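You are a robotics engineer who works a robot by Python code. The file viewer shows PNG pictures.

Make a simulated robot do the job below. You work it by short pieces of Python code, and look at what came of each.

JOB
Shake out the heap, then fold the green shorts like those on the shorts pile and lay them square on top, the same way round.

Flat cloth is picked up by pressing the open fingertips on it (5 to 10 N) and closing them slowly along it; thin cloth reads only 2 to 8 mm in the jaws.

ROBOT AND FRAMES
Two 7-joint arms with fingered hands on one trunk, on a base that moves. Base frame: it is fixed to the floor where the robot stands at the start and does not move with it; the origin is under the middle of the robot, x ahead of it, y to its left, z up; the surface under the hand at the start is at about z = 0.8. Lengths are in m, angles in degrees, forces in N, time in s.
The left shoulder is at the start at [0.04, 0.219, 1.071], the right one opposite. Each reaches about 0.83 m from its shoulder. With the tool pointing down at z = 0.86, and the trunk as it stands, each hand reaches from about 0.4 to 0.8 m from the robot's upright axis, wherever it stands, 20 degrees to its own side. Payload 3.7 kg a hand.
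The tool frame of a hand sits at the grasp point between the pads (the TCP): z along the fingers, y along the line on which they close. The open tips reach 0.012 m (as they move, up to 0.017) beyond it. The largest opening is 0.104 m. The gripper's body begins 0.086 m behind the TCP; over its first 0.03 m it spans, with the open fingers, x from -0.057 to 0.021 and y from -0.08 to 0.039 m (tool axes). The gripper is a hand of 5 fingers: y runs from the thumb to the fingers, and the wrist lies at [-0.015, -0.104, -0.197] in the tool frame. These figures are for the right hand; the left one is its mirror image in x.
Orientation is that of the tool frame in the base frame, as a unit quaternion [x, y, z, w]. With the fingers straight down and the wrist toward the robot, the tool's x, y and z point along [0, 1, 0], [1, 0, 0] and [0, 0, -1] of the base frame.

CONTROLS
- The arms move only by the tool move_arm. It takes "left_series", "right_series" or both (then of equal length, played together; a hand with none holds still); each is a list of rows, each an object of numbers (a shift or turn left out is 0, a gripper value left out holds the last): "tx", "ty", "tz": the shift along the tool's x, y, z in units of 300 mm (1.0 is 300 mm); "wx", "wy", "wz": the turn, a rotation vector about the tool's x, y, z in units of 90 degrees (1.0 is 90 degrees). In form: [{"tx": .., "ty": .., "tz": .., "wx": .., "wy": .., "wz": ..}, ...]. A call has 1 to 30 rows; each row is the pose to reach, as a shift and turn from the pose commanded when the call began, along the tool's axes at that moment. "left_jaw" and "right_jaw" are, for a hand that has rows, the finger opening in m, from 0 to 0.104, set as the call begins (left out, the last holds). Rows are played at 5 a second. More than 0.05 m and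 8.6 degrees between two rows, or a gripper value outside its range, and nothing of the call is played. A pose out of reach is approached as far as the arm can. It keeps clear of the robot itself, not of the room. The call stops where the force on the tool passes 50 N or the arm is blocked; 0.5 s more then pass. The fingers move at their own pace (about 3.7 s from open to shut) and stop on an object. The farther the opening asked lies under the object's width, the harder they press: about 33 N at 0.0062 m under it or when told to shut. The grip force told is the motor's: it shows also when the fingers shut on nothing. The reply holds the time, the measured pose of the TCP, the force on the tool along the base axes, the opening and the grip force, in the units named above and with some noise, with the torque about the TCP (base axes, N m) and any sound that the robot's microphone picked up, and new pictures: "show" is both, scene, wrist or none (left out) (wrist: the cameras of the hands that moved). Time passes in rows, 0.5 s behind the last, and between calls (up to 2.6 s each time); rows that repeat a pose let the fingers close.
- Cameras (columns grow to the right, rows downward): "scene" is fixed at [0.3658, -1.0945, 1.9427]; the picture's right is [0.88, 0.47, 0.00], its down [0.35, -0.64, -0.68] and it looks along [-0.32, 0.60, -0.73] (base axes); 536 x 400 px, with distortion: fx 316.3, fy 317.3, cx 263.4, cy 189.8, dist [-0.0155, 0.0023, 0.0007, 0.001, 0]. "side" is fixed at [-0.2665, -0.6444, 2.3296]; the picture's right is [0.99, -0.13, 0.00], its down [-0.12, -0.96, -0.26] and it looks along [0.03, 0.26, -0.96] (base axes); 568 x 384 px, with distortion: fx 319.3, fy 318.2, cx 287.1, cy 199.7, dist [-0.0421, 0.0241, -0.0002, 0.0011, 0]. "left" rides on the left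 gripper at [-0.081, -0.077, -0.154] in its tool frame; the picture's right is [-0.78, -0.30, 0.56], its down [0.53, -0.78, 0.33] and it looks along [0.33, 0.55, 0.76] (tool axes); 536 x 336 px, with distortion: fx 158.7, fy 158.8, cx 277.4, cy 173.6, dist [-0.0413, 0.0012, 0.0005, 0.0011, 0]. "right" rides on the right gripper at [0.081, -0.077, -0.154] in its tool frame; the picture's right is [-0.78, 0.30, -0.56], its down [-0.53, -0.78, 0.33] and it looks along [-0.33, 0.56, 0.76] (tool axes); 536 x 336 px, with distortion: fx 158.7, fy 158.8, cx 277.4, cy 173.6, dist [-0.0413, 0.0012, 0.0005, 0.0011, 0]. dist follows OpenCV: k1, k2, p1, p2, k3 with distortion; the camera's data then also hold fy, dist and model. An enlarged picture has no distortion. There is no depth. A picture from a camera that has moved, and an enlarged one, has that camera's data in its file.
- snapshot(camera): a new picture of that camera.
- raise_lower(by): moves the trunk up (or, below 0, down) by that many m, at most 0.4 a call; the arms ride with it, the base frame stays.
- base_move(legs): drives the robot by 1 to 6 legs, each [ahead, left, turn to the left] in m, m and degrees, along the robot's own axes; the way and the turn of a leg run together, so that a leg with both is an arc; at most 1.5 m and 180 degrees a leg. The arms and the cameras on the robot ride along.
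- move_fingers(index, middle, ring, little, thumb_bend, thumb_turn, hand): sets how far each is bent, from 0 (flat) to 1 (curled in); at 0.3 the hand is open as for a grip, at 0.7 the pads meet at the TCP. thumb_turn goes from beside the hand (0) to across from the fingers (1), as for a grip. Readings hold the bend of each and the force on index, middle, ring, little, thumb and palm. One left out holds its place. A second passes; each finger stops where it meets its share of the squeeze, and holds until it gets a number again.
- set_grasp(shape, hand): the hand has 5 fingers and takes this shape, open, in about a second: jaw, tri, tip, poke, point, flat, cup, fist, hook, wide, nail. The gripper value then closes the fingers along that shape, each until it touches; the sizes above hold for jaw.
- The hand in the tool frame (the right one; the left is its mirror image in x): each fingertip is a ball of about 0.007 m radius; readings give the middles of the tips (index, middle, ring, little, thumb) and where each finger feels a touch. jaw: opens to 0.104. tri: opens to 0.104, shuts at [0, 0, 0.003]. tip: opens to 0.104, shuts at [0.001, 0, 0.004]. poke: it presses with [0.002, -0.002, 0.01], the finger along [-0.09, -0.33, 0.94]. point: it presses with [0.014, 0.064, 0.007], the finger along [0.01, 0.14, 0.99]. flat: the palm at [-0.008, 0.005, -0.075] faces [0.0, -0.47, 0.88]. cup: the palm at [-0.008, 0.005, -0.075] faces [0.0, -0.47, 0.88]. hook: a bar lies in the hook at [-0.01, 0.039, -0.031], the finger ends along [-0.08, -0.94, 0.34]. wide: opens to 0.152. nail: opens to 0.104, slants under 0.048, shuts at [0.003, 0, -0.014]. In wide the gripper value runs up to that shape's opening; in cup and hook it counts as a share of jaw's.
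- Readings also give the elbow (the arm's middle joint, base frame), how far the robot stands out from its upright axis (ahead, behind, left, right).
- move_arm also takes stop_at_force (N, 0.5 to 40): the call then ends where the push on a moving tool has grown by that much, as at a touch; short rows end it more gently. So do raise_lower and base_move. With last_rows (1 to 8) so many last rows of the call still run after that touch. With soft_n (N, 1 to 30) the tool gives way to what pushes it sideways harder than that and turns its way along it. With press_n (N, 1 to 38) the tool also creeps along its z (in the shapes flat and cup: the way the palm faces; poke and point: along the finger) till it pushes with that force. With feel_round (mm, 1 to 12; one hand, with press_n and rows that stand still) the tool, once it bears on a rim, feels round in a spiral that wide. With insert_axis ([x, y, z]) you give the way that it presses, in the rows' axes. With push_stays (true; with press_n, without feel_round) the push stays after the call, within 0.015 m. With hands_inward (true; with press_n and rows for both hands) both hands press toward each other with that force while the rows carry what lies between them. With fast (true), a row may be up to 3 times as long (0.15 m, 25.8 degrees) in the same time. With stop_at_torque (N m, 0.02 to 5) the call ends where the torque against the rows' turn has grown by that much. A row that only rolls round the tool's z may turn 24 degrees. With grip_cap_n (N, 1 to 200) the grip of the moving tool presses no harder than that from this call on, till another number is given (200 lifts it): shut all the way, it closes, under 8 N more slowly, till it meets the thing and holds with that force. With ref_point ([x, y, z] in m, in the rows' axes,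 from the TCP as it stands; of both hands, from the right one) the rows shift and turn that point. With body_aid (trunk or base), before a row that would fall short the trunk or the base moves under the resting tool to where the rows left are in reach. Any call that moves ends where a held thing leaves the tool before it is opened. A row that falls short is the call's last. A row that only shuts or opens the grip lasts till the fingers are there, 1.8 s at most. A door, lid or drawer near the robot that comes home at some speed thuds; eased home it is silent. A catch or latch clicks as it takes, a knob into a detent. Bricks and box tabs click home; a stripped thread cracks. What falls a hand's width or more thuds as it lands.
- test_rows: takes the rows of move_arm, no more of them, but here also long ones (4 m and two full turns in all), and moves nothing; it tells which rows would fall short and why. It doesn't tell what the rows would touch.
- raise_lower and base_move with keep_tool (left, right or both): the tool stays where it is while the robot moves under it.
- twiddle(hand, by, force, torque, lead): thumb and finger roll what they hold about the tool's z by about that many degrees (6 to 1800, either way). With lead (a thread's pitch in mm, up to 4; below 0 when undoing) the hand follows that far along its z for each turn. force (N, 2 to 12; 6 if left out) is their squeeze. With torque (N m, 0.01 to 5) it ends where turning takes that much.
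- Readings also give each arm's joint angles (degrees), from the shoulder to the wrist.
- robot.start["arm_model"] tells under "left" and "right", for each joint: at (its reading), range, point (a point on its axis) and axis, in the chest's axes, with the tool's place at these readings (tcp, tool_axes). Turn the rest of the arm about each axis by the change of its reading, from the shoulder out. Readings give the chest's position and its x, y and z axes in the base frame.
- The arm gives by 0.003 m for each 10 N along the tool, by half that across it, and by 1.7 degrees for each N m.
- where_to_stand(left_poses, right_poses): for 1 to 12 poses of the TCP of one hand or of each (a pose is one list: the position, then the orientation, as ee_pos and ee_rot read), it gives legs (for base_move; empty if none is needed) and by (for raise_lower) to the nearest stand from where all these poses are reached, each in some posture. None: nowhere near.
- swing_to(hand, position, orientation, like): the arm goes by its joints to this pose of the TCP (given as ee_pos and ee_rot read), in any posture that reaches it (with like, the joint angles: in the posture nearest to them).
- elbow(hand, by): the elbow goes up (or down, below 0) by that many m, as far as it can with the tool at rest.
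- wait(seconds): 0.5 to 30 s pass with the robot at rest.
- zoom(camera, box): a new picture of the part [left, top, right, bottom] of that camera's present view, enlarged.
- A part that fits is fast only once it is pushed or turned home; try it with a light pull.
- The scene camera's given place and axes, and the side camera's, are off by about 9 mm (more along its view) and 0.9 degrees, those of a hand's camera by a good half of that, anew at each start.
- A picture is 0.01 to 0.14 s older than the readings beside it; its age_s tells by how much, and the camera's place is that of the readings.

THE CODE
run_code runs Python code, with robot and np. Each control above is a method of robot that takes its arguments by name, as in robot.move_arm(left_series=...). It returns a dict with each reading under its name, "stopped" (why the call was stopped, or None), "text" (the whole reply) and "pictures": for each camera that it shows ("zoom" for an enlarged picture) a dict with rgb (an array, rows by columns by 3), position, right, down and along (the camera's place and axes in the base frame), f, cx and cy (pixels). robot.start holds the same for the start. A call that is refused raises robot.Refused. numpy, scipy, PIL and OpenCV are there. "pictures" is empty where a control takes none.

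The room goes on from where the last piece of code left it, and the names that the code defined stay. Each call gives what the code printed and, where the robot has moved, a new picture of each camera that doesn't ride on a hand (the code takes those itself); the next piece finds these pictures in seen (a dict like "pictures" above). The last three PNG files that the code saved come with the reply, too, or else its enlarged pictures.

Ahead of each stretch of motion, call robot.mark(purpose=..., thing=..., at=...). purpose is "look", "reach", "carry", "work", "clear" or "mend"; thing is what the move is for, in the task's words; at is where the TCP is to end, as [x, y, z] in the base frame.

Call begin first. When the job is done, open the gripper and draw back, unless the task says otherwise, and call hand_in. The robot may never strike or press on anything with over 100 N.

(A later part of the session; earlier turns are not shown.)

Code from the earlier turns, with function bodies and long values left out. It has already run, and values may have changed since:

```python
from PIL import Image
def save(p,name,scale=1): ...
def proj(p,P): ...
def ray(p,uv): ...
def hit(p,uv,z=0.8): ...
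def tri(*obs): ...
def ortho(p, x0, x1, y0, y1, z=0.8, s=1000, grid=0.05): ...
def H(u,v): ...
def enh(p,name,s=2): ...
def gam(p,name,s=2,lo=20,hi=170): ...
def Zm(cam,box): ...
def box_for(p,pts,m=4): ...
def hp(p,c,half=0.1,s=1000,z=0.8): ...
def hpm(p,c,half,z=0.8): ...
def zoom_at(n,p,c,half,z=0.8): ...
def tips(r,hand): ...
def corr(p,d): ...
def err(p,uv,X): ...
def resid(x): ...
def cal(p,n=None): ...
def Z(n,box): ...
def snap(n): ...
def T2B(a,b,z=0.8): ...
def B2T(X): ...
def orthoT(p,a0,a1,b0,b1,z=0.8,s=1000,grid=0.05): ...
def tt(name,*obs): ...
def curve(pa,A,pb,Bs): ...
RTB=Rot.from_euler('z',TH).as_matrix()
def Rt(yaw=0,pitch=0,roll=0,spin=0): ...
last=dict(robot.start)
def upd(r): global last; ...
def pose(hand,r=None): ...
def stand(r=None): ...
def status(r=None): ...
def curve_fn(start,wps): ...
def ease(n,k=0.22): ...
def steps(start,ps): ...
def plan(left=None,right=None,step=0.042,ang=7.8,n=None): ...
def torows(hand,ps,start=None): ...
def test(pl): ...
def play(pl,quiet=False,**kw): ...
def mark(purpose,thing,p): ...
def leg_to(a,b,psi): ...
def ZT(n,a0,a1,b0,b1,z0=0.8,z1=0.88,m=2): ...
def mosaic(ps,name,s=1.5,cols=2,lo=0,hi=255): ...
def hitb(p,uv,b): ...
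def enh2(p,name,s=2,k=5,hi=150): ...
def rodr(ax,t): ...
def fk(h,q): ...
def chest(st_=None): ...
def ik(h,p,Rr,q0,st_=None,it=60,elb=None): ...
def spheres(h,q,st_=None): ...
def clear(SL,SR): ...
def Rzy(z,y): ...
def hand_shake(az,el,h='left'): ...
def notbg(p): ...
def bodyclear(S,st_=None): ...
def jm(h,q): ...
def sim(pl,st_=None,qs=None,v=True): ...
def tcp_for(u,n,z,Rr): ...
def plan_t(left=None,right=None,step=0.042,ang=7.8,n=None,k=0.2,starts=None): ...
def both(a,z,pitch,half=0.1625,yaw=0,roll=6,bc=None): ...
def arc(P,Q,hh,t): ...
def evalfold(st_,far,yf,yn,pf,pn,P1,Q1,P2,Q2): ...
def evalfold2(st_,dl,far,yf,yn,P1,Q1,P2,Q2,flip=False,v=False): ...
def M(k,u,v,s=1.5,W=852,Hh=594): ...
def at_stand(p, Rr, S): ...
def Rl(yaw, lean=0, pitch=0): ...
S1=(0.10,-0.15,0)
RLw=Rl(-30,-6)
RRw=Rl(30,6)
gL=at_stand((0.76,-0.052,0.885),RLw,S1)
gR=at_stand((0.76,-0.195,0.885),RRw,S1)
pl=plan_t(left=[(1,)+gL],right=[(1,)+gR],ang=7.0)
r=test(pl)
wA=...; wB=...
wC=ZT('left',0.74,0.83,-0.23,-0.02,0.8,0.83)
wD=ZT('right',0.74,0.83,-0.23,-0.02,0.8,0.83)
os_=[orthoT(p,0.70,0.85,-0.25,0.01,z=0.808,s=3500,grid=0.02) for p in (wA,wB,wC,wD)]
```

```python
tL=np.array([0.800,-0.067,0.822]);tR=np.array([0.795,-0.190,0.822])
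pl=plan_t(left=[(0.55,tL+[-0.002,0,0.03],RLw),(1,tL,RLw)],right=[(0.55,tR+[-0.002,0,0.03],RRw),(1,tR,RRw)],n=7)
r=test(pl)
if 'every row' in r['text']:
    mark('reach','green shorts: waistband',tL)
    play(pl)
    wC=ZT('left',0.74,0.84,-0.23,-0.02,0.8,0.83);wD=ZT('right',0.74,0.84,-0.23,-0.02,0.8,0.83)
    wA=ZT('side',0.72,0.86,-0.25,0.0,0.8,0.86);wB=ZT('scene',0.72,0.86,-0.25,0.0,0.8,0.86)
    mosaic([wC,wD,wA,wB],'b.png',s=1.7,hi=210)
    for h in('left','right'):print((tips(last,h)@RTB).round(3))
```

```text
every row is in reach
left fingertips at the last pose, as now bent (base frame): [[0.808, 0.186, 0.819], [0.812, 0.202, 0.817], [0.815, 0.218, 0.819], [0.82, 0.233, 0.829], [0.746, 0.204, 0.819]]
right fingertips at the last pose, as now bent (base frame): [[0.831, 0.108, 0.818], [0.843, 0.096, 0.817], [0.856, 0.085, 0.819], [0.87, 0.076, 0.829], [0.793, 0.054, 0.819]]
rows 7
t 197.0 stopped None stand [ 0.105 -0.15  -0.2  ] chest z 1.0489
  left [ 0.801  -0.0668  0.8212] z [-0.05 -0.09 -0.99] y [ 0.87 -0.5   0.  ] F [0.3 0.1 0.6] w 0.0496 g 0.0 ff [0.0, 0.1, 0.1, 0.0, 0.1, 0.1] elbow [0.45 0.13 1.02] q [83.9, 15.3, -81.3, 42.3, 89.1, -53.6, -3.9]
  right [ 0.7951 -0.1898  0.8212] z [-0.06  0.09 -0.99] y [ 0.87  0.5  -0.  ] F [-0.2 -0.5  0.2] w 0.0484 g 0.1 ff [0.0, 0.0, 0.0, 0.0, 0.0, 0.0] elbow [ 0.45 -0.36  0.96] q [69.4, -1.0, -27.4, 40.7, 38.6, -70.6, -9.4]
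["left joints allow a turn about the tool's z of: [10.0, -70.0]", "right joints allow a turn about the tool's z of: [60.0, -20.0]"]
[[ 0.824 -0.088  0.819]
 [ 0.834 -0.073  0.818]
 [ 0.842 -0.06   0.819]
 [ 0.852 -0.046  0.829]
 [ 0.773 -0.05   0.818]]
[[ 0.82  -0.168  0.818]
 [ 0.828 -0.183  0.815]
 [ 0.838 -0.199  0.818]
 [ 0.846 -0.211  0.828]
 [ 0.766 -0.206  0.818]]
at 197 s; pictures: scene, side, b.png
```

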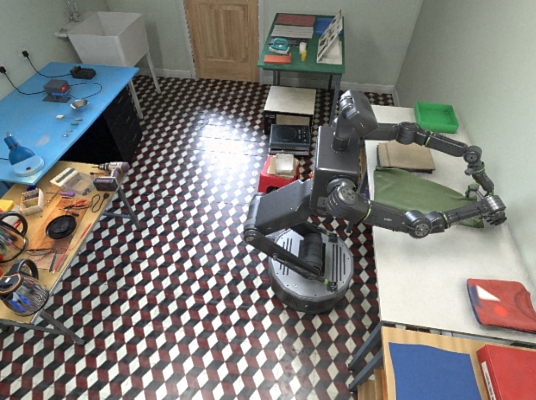

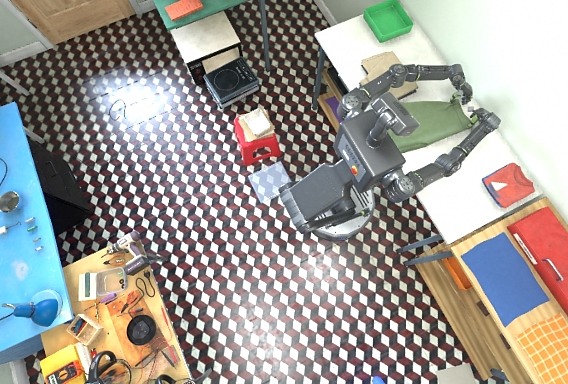

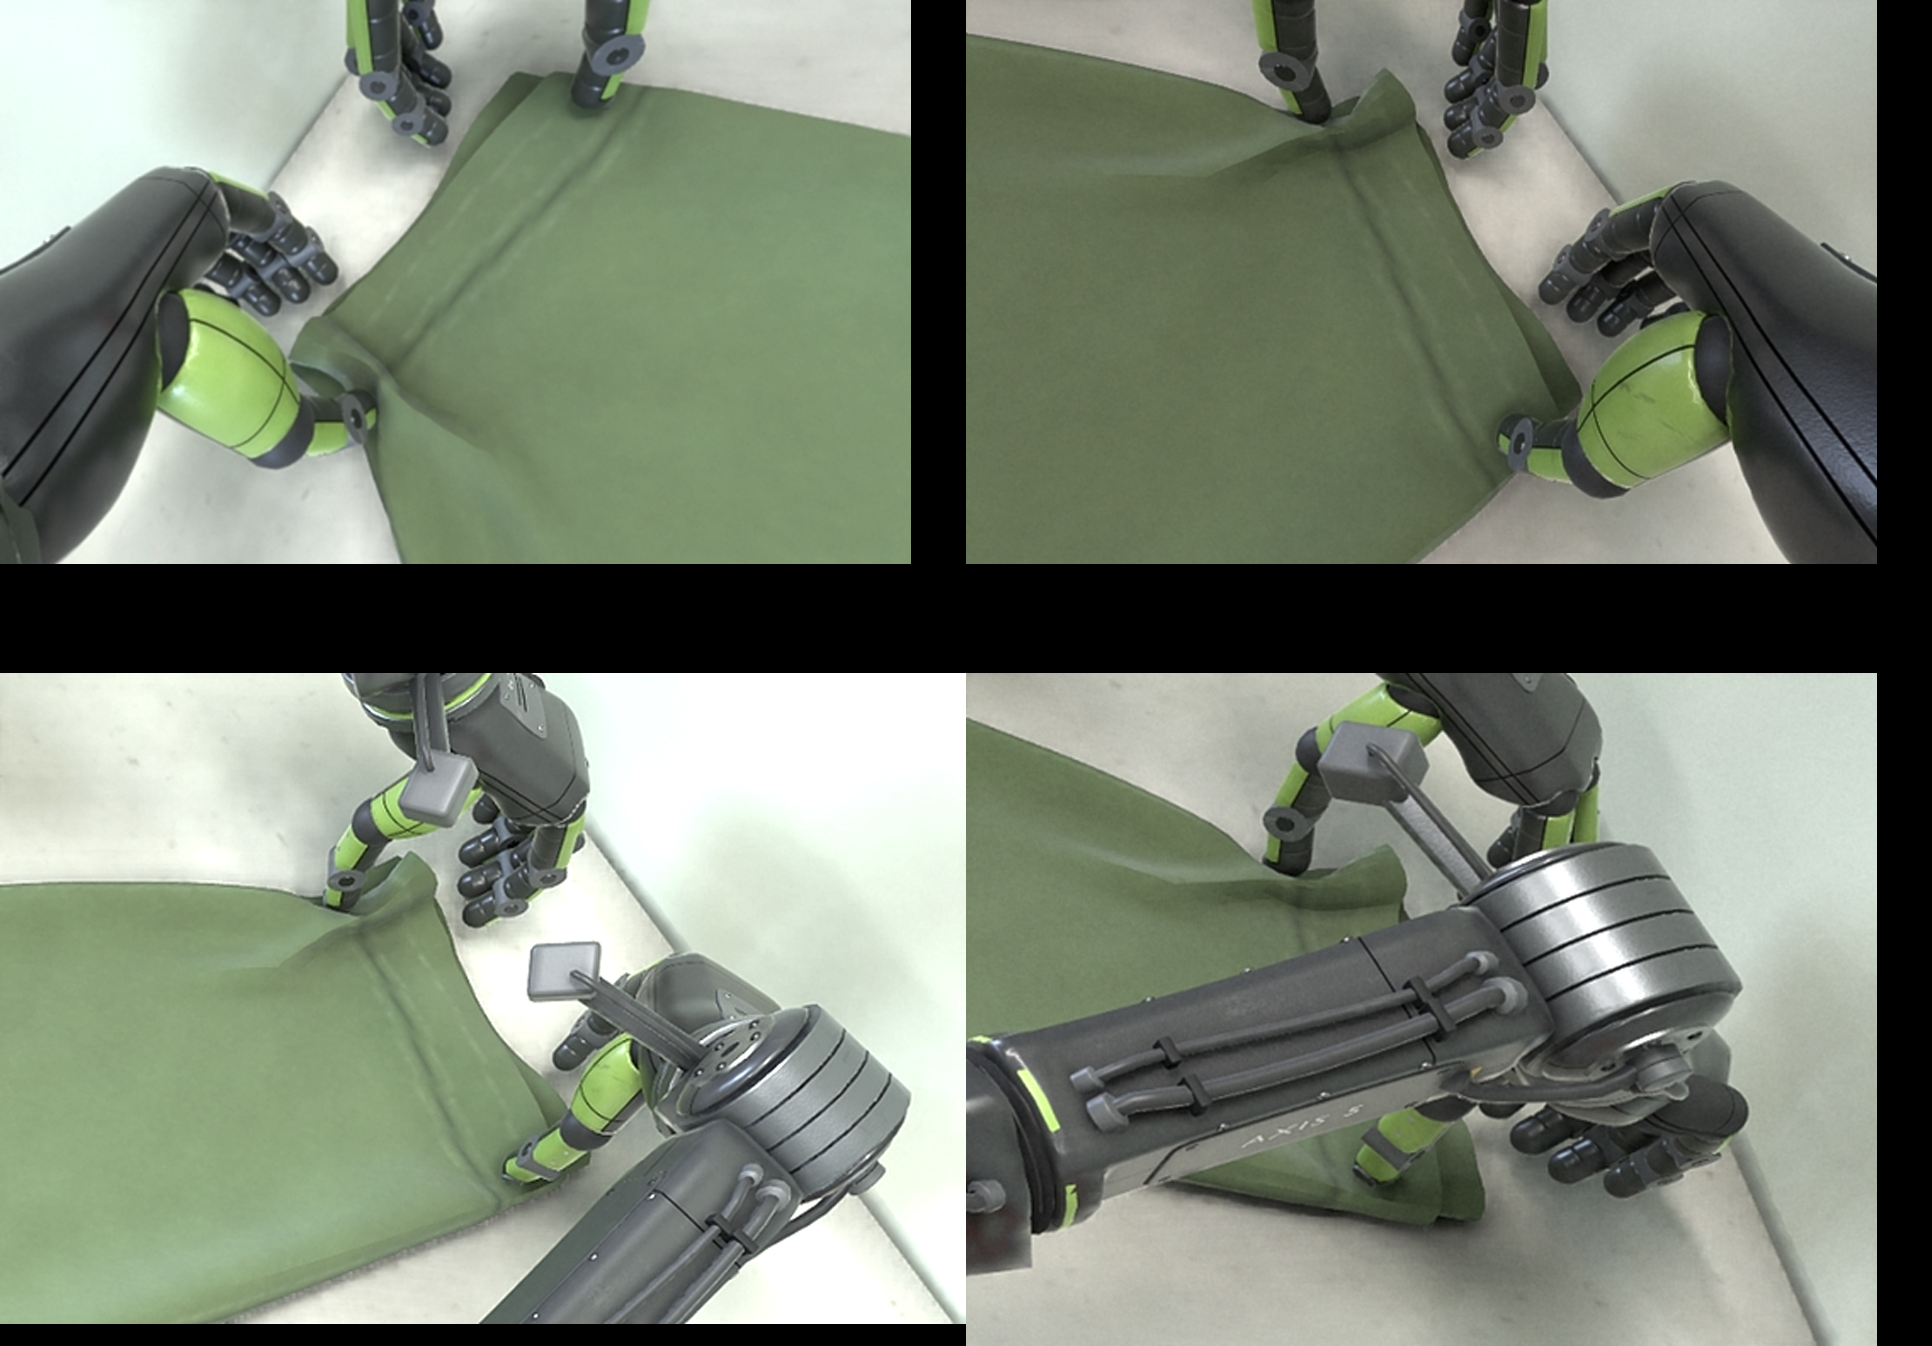

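```python
mark('work','green shorts: pinch the waistband',(0.79,-0.07,0.811))
pL,RL=pose('left');pR,RR=pose('right')
pl={'left':[(pL+np.array([-0.001,-0.003,-0.004])*min(1,(i+1)/2),RL) for i in range(7)],'right':[(pR+np.array([0,0,-0.004])*min(1,(i+1)/2),RR) for i in range(7)]}
play(pl,press_n=6)
pL,RL=pose('left');pR,RR=pose('right')
if not last['stopped'] and max(pL[2],pR[2])<0.818:
    pl={'left':[(pL+np.array([-0.010,0,0])*min(1,(i+1)/9),RL) for i in range(11)],'right':[(pR+np.array([-0.012,0,0])*min(1,(i+1)/9),RR) for i in range(11)]}
    play(pl,press_n=6,left_jaw=0.0,right_jaw=0.0)
wC=ZT('left',0.72,0.84,-0.23,-0.02,0.8,0.83);wD=ZT('right',0.72,0.84,-0.23,-0.02,0.8,0.83)
wA=ZT('side',0.72,0.86,-0.25,0.0,0.8,0.86);wB=ZT('scene',0.72,0.86,-0.25,0.0,0.8,0.86)
mosaic([wC,wD,wA,wB],'b.png',s=1.7,hi=210)
```

```text
rows 7
t 198.6 stopped None stand [ 0.105 -0.15  -0.2  ] chest z 1.0488
  left [ 0.7996 -0.0702  0.8125] z [-0.05 -0.09 -0.99] y [ 0.87 -0.5   0.  ] F [0.6 1.4 5.5] w 0.0508 g 0.1 ff [0.0, 0.1, 0.0, 0.1, 0.1, 0.0] elbow [0.45 0.13 1.01] q [83.0, 14.6, -81.3, 41.6, 88.7, -52.9, -4.1]
  right [ 0.7956 -0.1896  0.8134] z [-0.06  0.09 -0.99] y [ 0.87  0.5  -0.  ] F [-0.5 -1.6  5.6] w 0.0502 g 0.0 ff [0.1, 0.0, 0.0, 0.1, 0.1, 0.1] elbow [ 0.45 -0.36  0.95] q [69.2, -1.3, -27.4, 39.1, 38.5, -69.3, -10.2]
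["left joints allow a turn about the tool's z of: [10.0, -70.0]", "right joints allow a turn about the tool's z of: [60.0, -10.0]"]
rows 11
t 201.3 stopped None stand [ 0.105 -0.151 -0.2  ] chest z 1.0488
  left [ 0.7894 -0.0713  0.8128] z [-0.05 -0.09 -0.99] y [ 0.87 -0.5   0.  ] F [0.1 0.6 6. ] w 0.005 g 33.1 ff [0.0, 0.0, 0.1, 0.0, 0.0, 0.0] elbow [0.45 0.14 1.01] q [82.8, 17.2, -82.0, 47.5, 87.0, -52.6, -0.1]
  right [ 0.7825 -0.19    0.8118] z [-0.06  0.09 -0.99] y [ 0.87  0.5  -0.  ] F [-1.  -0.5  4.6] w 0.004 g 33.1 ff [0.1, 0.0, 0.0, 0.1, 0.0, 0.1] elbow [ 0.44 -0.36  0.94] q [65.7, 0.3, -27.7, 46.9, 37.7, -72.2, -7.3]
["left joints allow a turn about the tool's z of: [20.0, -80.0]", "right joints allow a turn about the tool's z of: [70.0, -20.0]"]
at 202 s; pictures: scene, side, b.png
```

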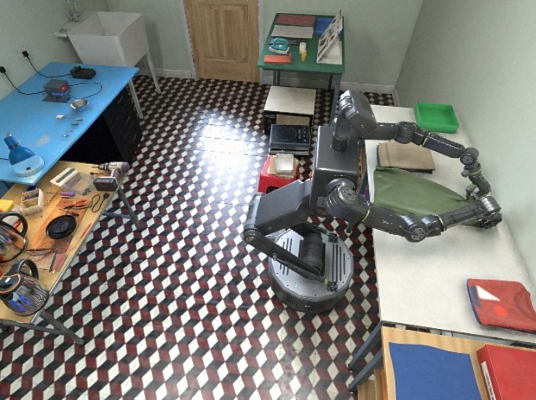

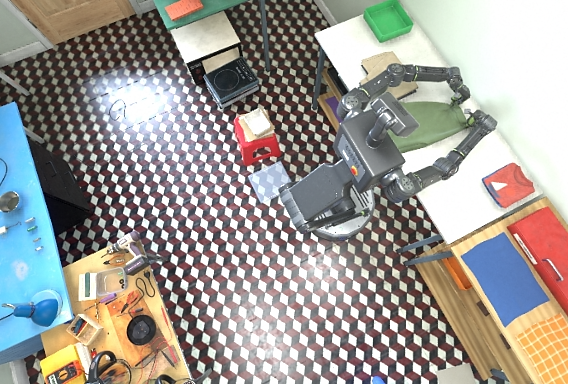

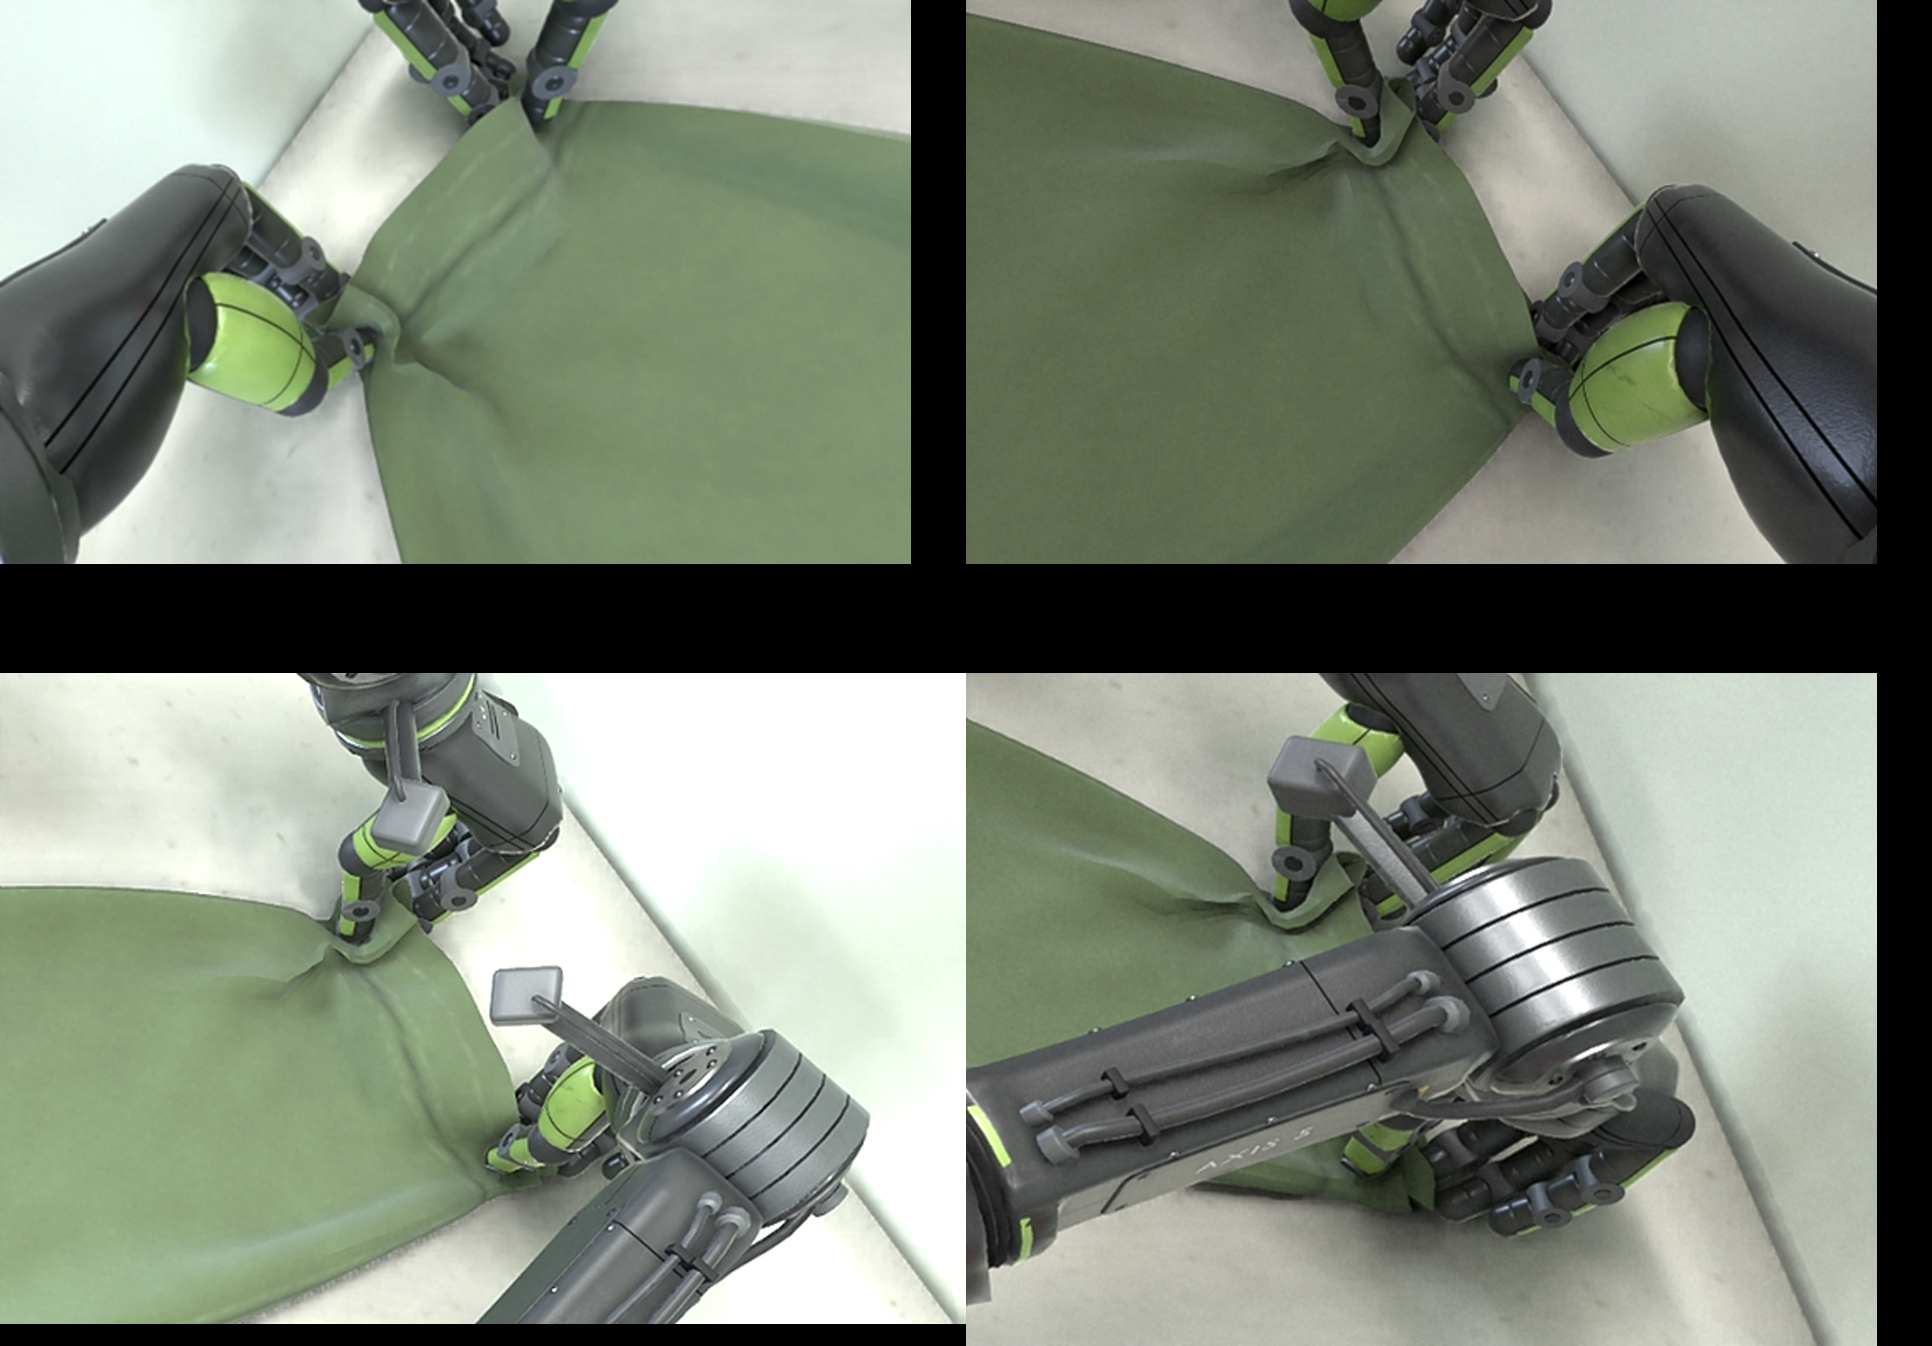

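```python
pL,RL=pose('left');pR,RR=pose('right')
d=np.array([-0.008,-0.012,0.185])
pl=plan_t(left=[(0.3,pL+[0,-0.002,0.05],RL),(1,pL+d,RL)],right=[(0.3,pR+[0,-0.002,0.05],RR),(1,pR+d,RR)],n=13)
r=test(pl)
if 'every row' in r['text']:
    mark('work','green shorts: cross fold',pL+d)
    play(pl)
    zs=ZT('scene',0.3,0.9,-0.3,0.2,0.8,1.0)
    zd=ZT('side',0.3,0.9,-0.3,0.2,0.8,1.0)
    pl_=snap('left');pr_=snap('right')
    mosaic([zs,zd],'a.png',s=1.7,hi=230)
    mosaic([pl_,pr_],'c.png',s=1.8,hi=200)
```

```text
every row is in reach
left fingertips at the last pose, as now bent (base frame): [[0.765, 0.169, 0.991], [0.766, 0.188, 0.99], [0.771, 0.203, 0.991], [0.776, 0.219, 1.003], [0.75, 0.177, 0.993]]
right fingertips at the last pose, as now bent (base frame): [[0.793, 0.066, 0.991], [0.803, 0.051, 0.991], [0.819, 0.043, 0.99], [0.832, 0.033, 1.001], [0.787, 0.051, 0.992]]
rows 13
t 204.9 stopped None stand [ 0.105 -0.15  -0.2  ] chest z 1.0492
  left [ 0.7819 -0.0831  0.9945] z [-0.05 -0.09 -0.99] y [ 0.87 -0.5   0.  ] F [ 0.   0.1 -0.5] w 0.0 g 32.7 ff [0.0, 0.1, 0.0, 0.0, 0.1, 0.0] elbow [0.45 0.12 1.11] q [99.6, 13.6, -76.9, 43.1, 90.1, -70.0, 1.7]
  right [ 0.7744 -0.201   0.9941] z [-0.06  0.09 -0.99] y [ 0.87  0.5  -0.  ] F [-0.3 -0.5 -1. ] w 0.0 g 32.8 ff [0.1, 0.1, 0.0, 0.1, 0.0, 0.1] elbow [ 0.46 -0.36  1.04] q [84.5, -0.2, -24.2, 44.8, 40.3, -88.7, -3.9]
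["left joints allow a turn about the tool's z of: [20.0, -70.0]", "right joints allow a turn about the tool's z of: [70.0, -20.0]"]
at 205 s; pictures: scene, side, a.png, c.png
```

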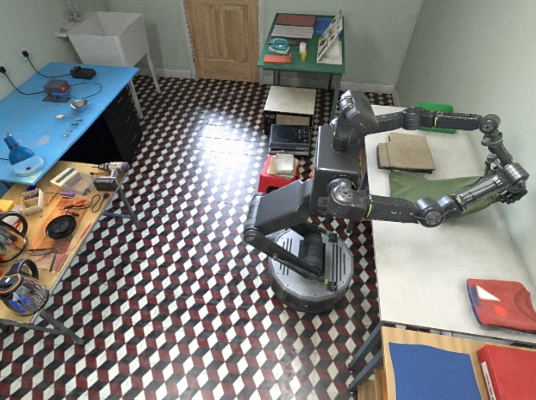

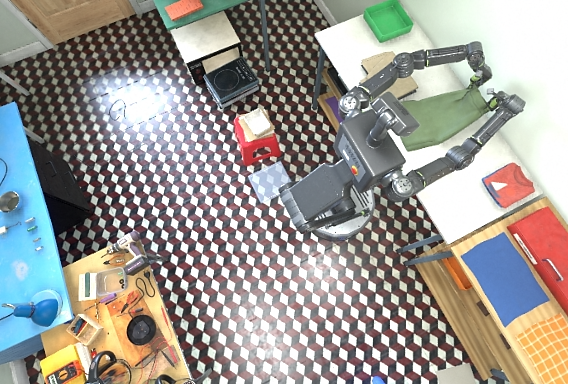

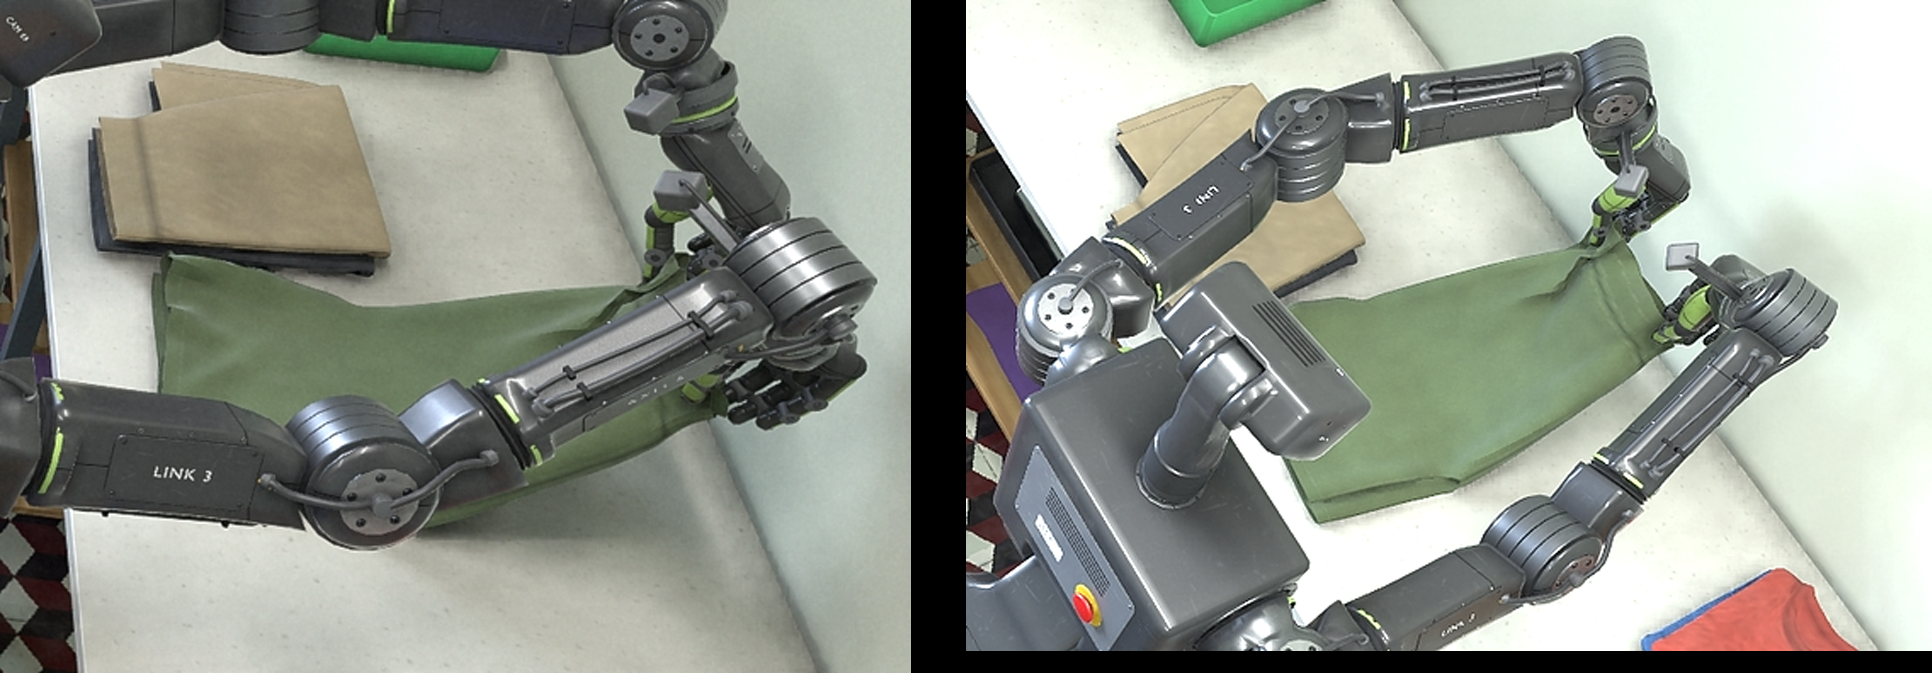

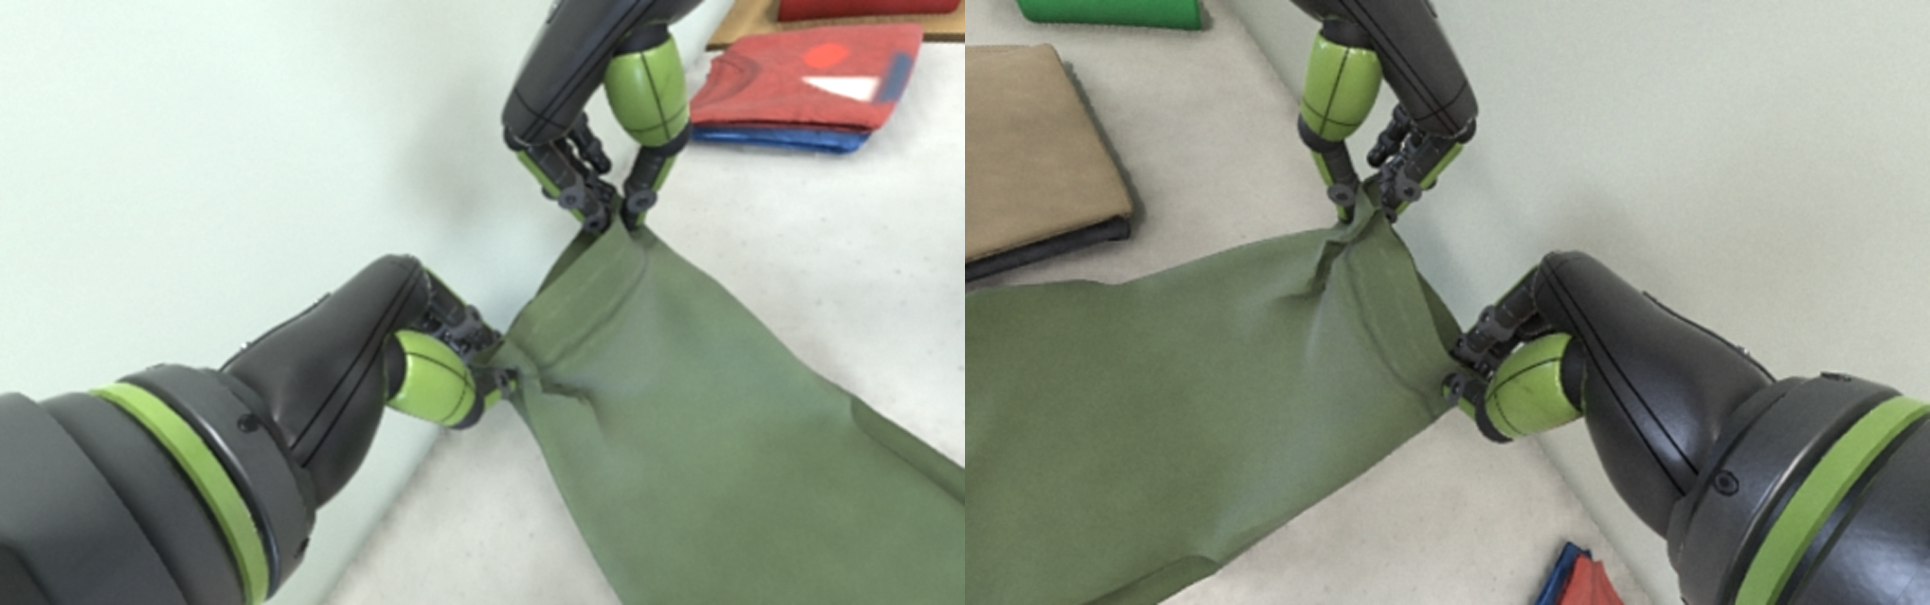

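```python
os_=[orthoT(p,0.36,0.78,-0.28,0.14,z=0.807,s=2000,grid=0.02) for p in (zs,zd,pl_,pr_)]
Image.fromarray(np.vstack([np.hstack(os_[:2]),np.hstack(os_[2:])])).save('a.png')
```

```text
at 205 s; pictures: a.png
```

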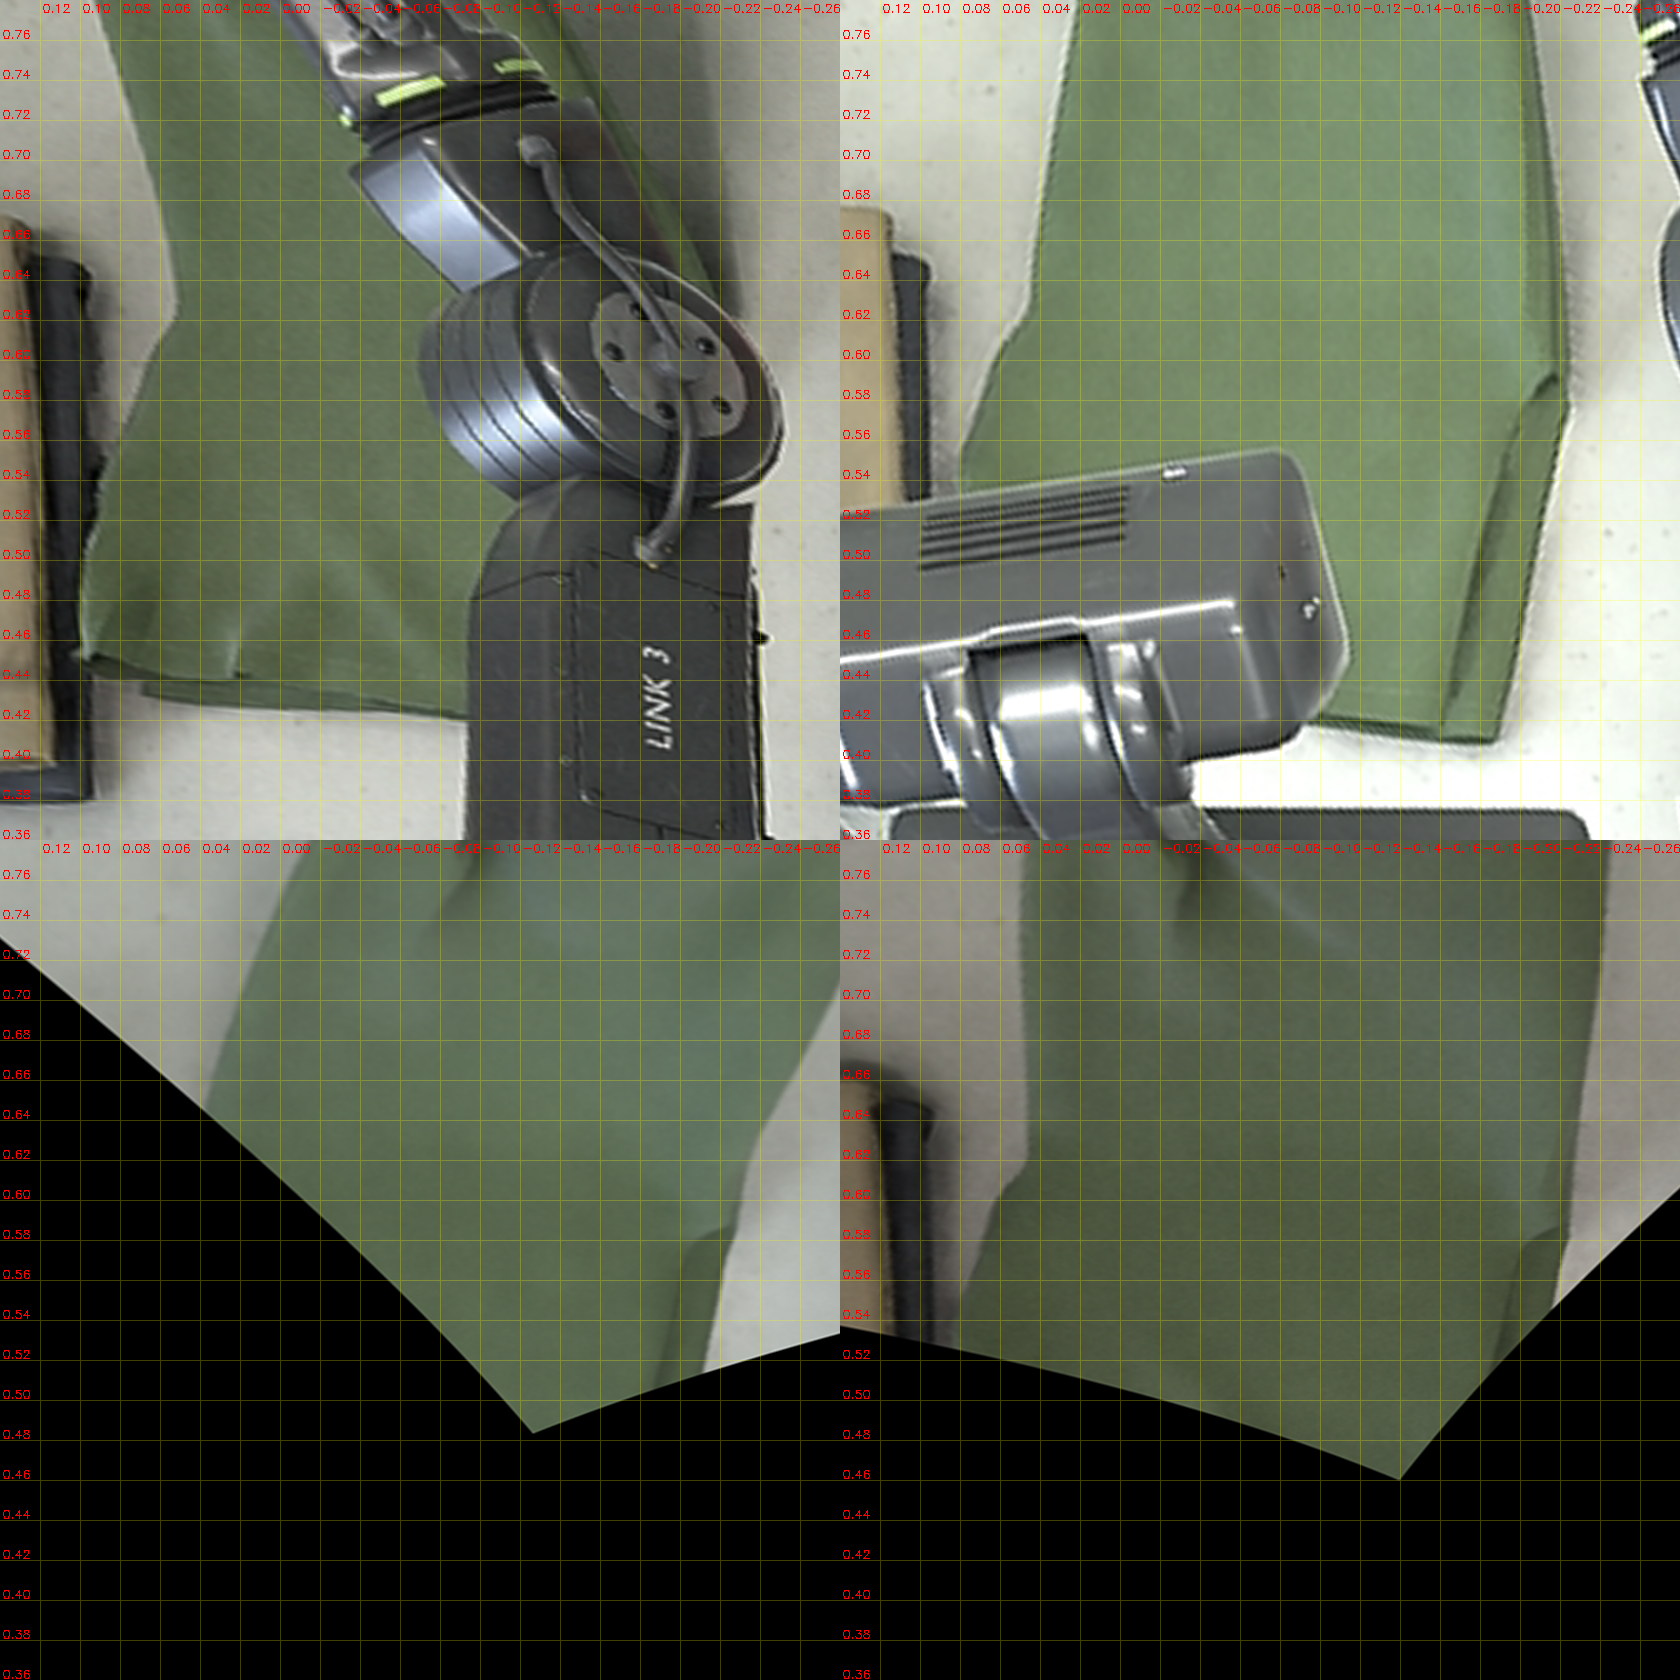

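```python
S2=(-0.055,-0.185,3.0)
eL=np.array([0.385,-0.070,0.836]);eR=np.array([0.391,-0.189,0.836])
for pit in(20,25,30):
    S=S2+(1.049,)
    qL,e1,f1=ik('left',eL,Rl(-30,-6,pit),[82,40,-81,100,60,-70,30],S,it=100);qR,e2,f2=ik('right',eR,Rl(30,6,pit),[60,20,-40,100,30,-80,30],S,it=100)
    SL,SR=spheres('left',qL,S),spheres('right',qR,S)
    print(pit,round(e1,3),round(e2,3),qL.round(),qR.round(),round(clear(SL,SR),3),round(bodyclear(SL,S),3),round(bodyclear(SR,S),3))
mark('work','green shorts: cross fold',eL)
upd(robot.base_move(legs=[leg_to(*S2)]));status()
zs=ZT('scene',0.3,0.8,-0.3,0.2,0.8,1.0)
zd=ZT('side',0.3,0.8,-0.3,0.2,0.8,1.0)
pl_=snap('left');pr_=snap('right')
mosaic([zs,zd],'a.png',s=1.7,hi=230)
mosaic([pl_,pr_],'c.png',s=1.8,hi=200)
```

```text
20 0.0 0.0 [ 69.  54. -79. 132.  33. -59.  53.] [ 43.  27. -53. 129.  19. -85.  40.] 0.035 0.162 0.137
25 0.0 0.0 [ 66.  54. -79. 134.  24. -58.  55.] [ 41.  27. -54. 131.  12. -83.  39.] 0.035 0.152 0.125
30 0.0 0.0 [ 63.  55. -80. 136.  15. -57.  58.] [ 38.  28. -55. 133.   5. -80.  38.] 0.035 0.14 0.113
t 207.2 stopped None stand [-0.055 -0.189  2.8  ] chest z 1.0491
  left [ 0.6158 -0.0808  0.9945] z [-0.05 -0.09 -0.99] y [ 0.89 -0.45 -0.  ] F [0.1 0.1 0. ] w 0.0 g 33.3 ff [0.0, 0.1, 0.0, 0.0, 0.0, 0.1] elbow [0.28 0.11 1.11] q [99.6, 13.8, -76.9, 43.3, 90.0, -70.0, 1.8]
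  right [ 0.6151 -0.1999  0.9932] z [-0.06  0.09 -0.99] y [ 0.84  0.54 -0.  ] F [-0.5 -0.2 -0.8] w 0.0 g 32.8 ff [0.0, 0.0, 0.1, 0.1, 0.0, 0.1] elbow [ 0.31 -0.38  1.04] q [84.5, -0.1, -24.2, 44.8, 40.3, -88.6, -4.0]
at 208 s; pictures: scene, side, a.png, c.png
```

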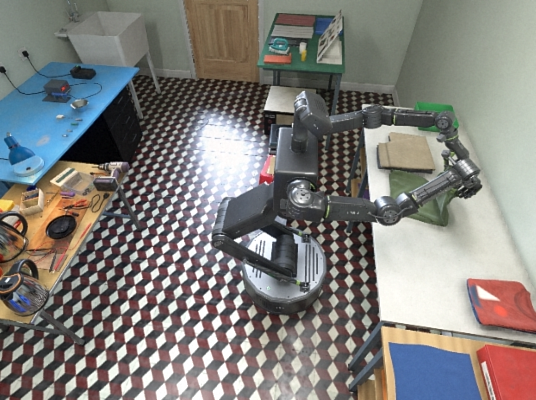

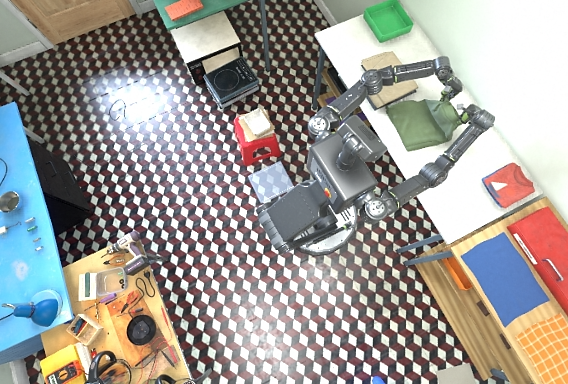

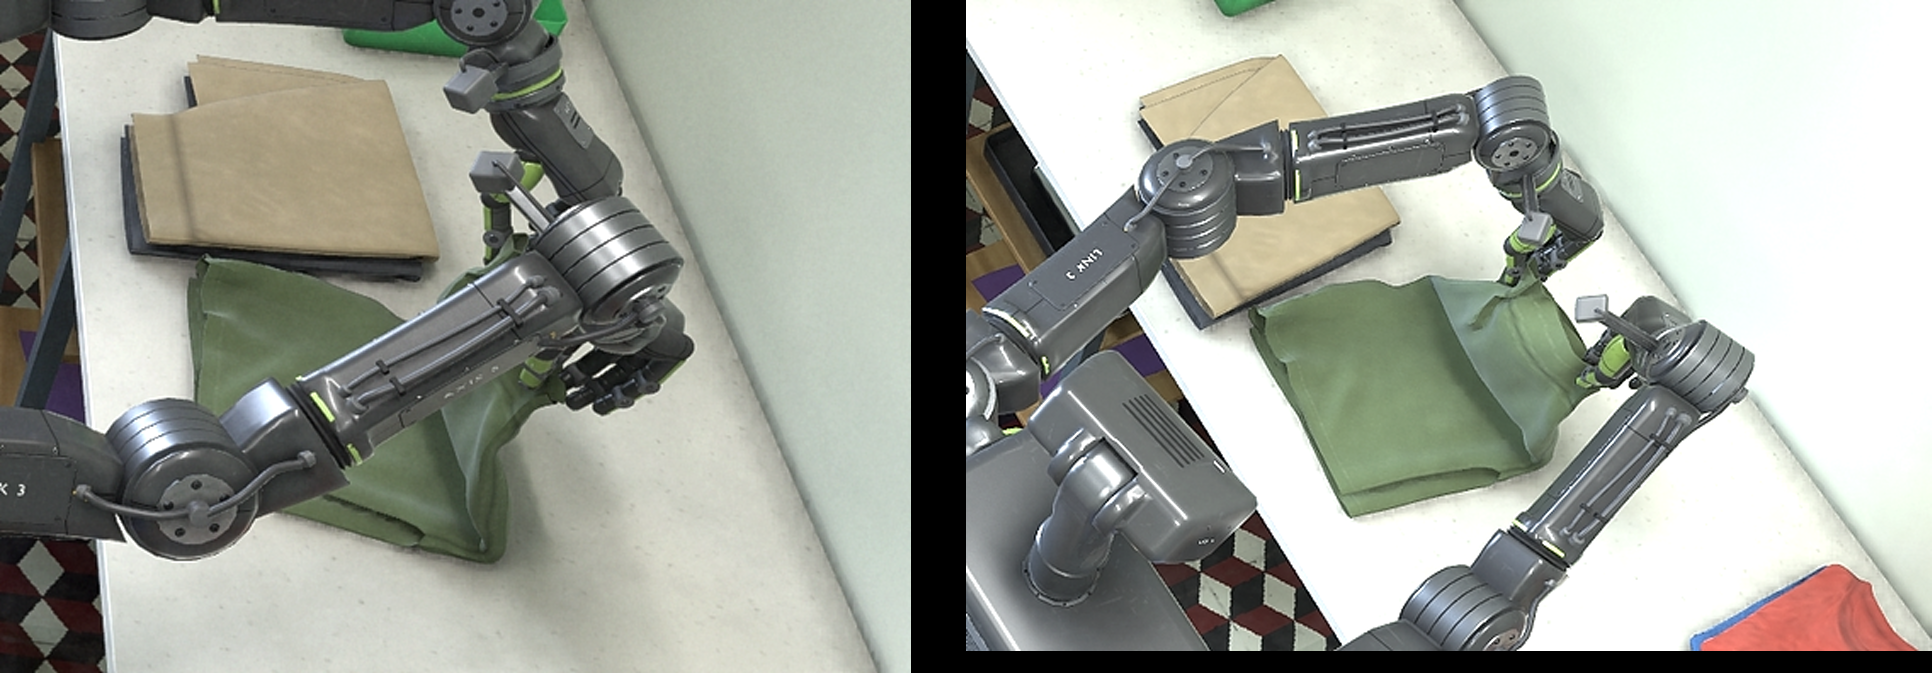

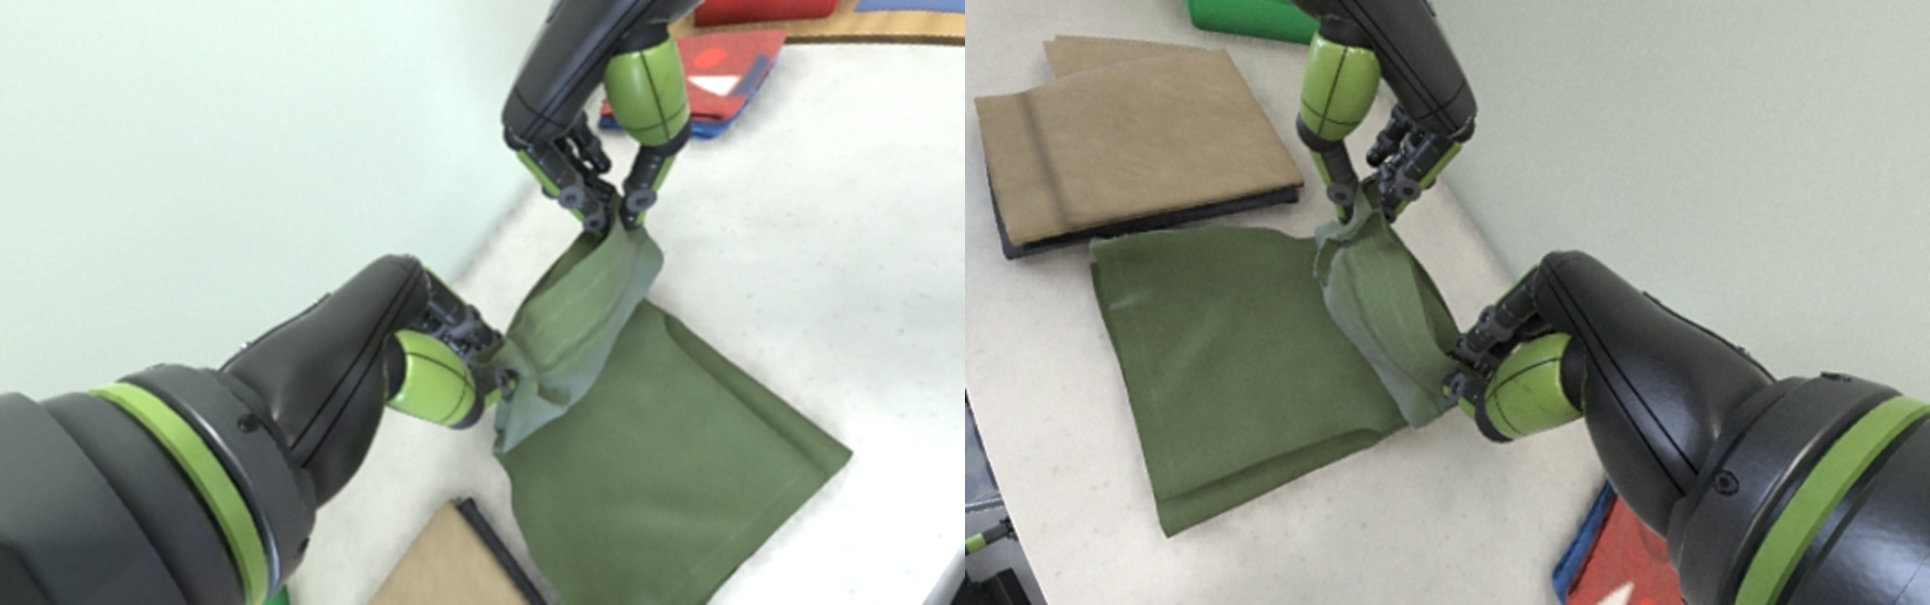

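```python
def WP(a,z,f,pit):
    return (np.array([a-0.003*f,-0.081+0.011*f,z]),Rl(-30,-6,pit)),(np.array([a+0.003*f,-0.200+0.011*f,z]),Rl(30,6,pit))
W=[(0.42,WP(0.53,0.977,0.4,9)),(0.8,WP(0.455,0.925,0.8,18)),(1,WP(0.425,0.893,0.9,22))]
pl=plan_t(left=[(t,)+w[0] for t,w in W],right=[(t,)+w[1] for t,w in W],n=14)
r=test(pl)
if 'every row' in r['text']:
    mark('work','green shorts: cross fold',eL)
    play(pl)
    zs=ZT('scene',0.3,0.72,-0.28,0.14,0.8,0.92)
    zd=ZT('side',0.3,0.72,-0.28,0.14,0.8,0.92)
    pl_=snap('left');pr_=snap('right')
    mosaic([zs,zd],'a.png',s=1.7,hi=230)
    mosaic([pl_,pr_],'c.png',s=1.8,hi=200)
```

```text
every row is in reach
left fingertips at the last pose, as now bent (base frame): [[0.424, 0.063, 0.889], [0.424, 0.083, 0.89], [0.428, 0.097, 0.894], [0.428, 0.112, 0.909], [0.41, 0.071, 0.886]]
right fingertips at the last pose, as now bent (base frame): [[0.463, -0.036, 0.89], [0.473, -0.051, 0.891], [0.488, -0.059, 0.895], [0.496, -0.07, 0.908], [0.457, -0.05, 0.886]]
rows 14
t 211.7 stopped None stand [-0.055 -0.189  2.8  ] chest z 1.0481
  left [ 0.4213 -0.0709  0.8929] z [ 0.33 -0.09 -0.94] y [ 0.8  -0.5   0.33] F [ 0.6  0.4 -0.1] w 0.0 g 32.8 ff [0.1, 0.1, 0.0, 0.0, 0.1, 0.0] elbow [0.17 0.28 1.03] q [83.8, 52.2, -83.1, 127.1, 43.3, -56.6, 51.2]
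  right [ 0.4283 -0.1905  0.8937] z [ 0.32  0.09 -0.94] y [0.8  0.5  0.32] F [ 0.8 -0.6  0. ] w 0.0 g 32.9 ff [0.0, 0.1, 0.0, 0.0, 0.0, 0.0] elbow [ 0.23 -0.5   0.86] q [49.1, 21.7, -44.3, 124.5, 24.8, -89.9, 32.3]
["left joints allow a turn about the tool's z of: [210.0, -120.0]", "right joints allow a turn about the tool's z of: [40.0, -220.0]"]
at 212 s; pictures: scene, side, a.png, c.png
```

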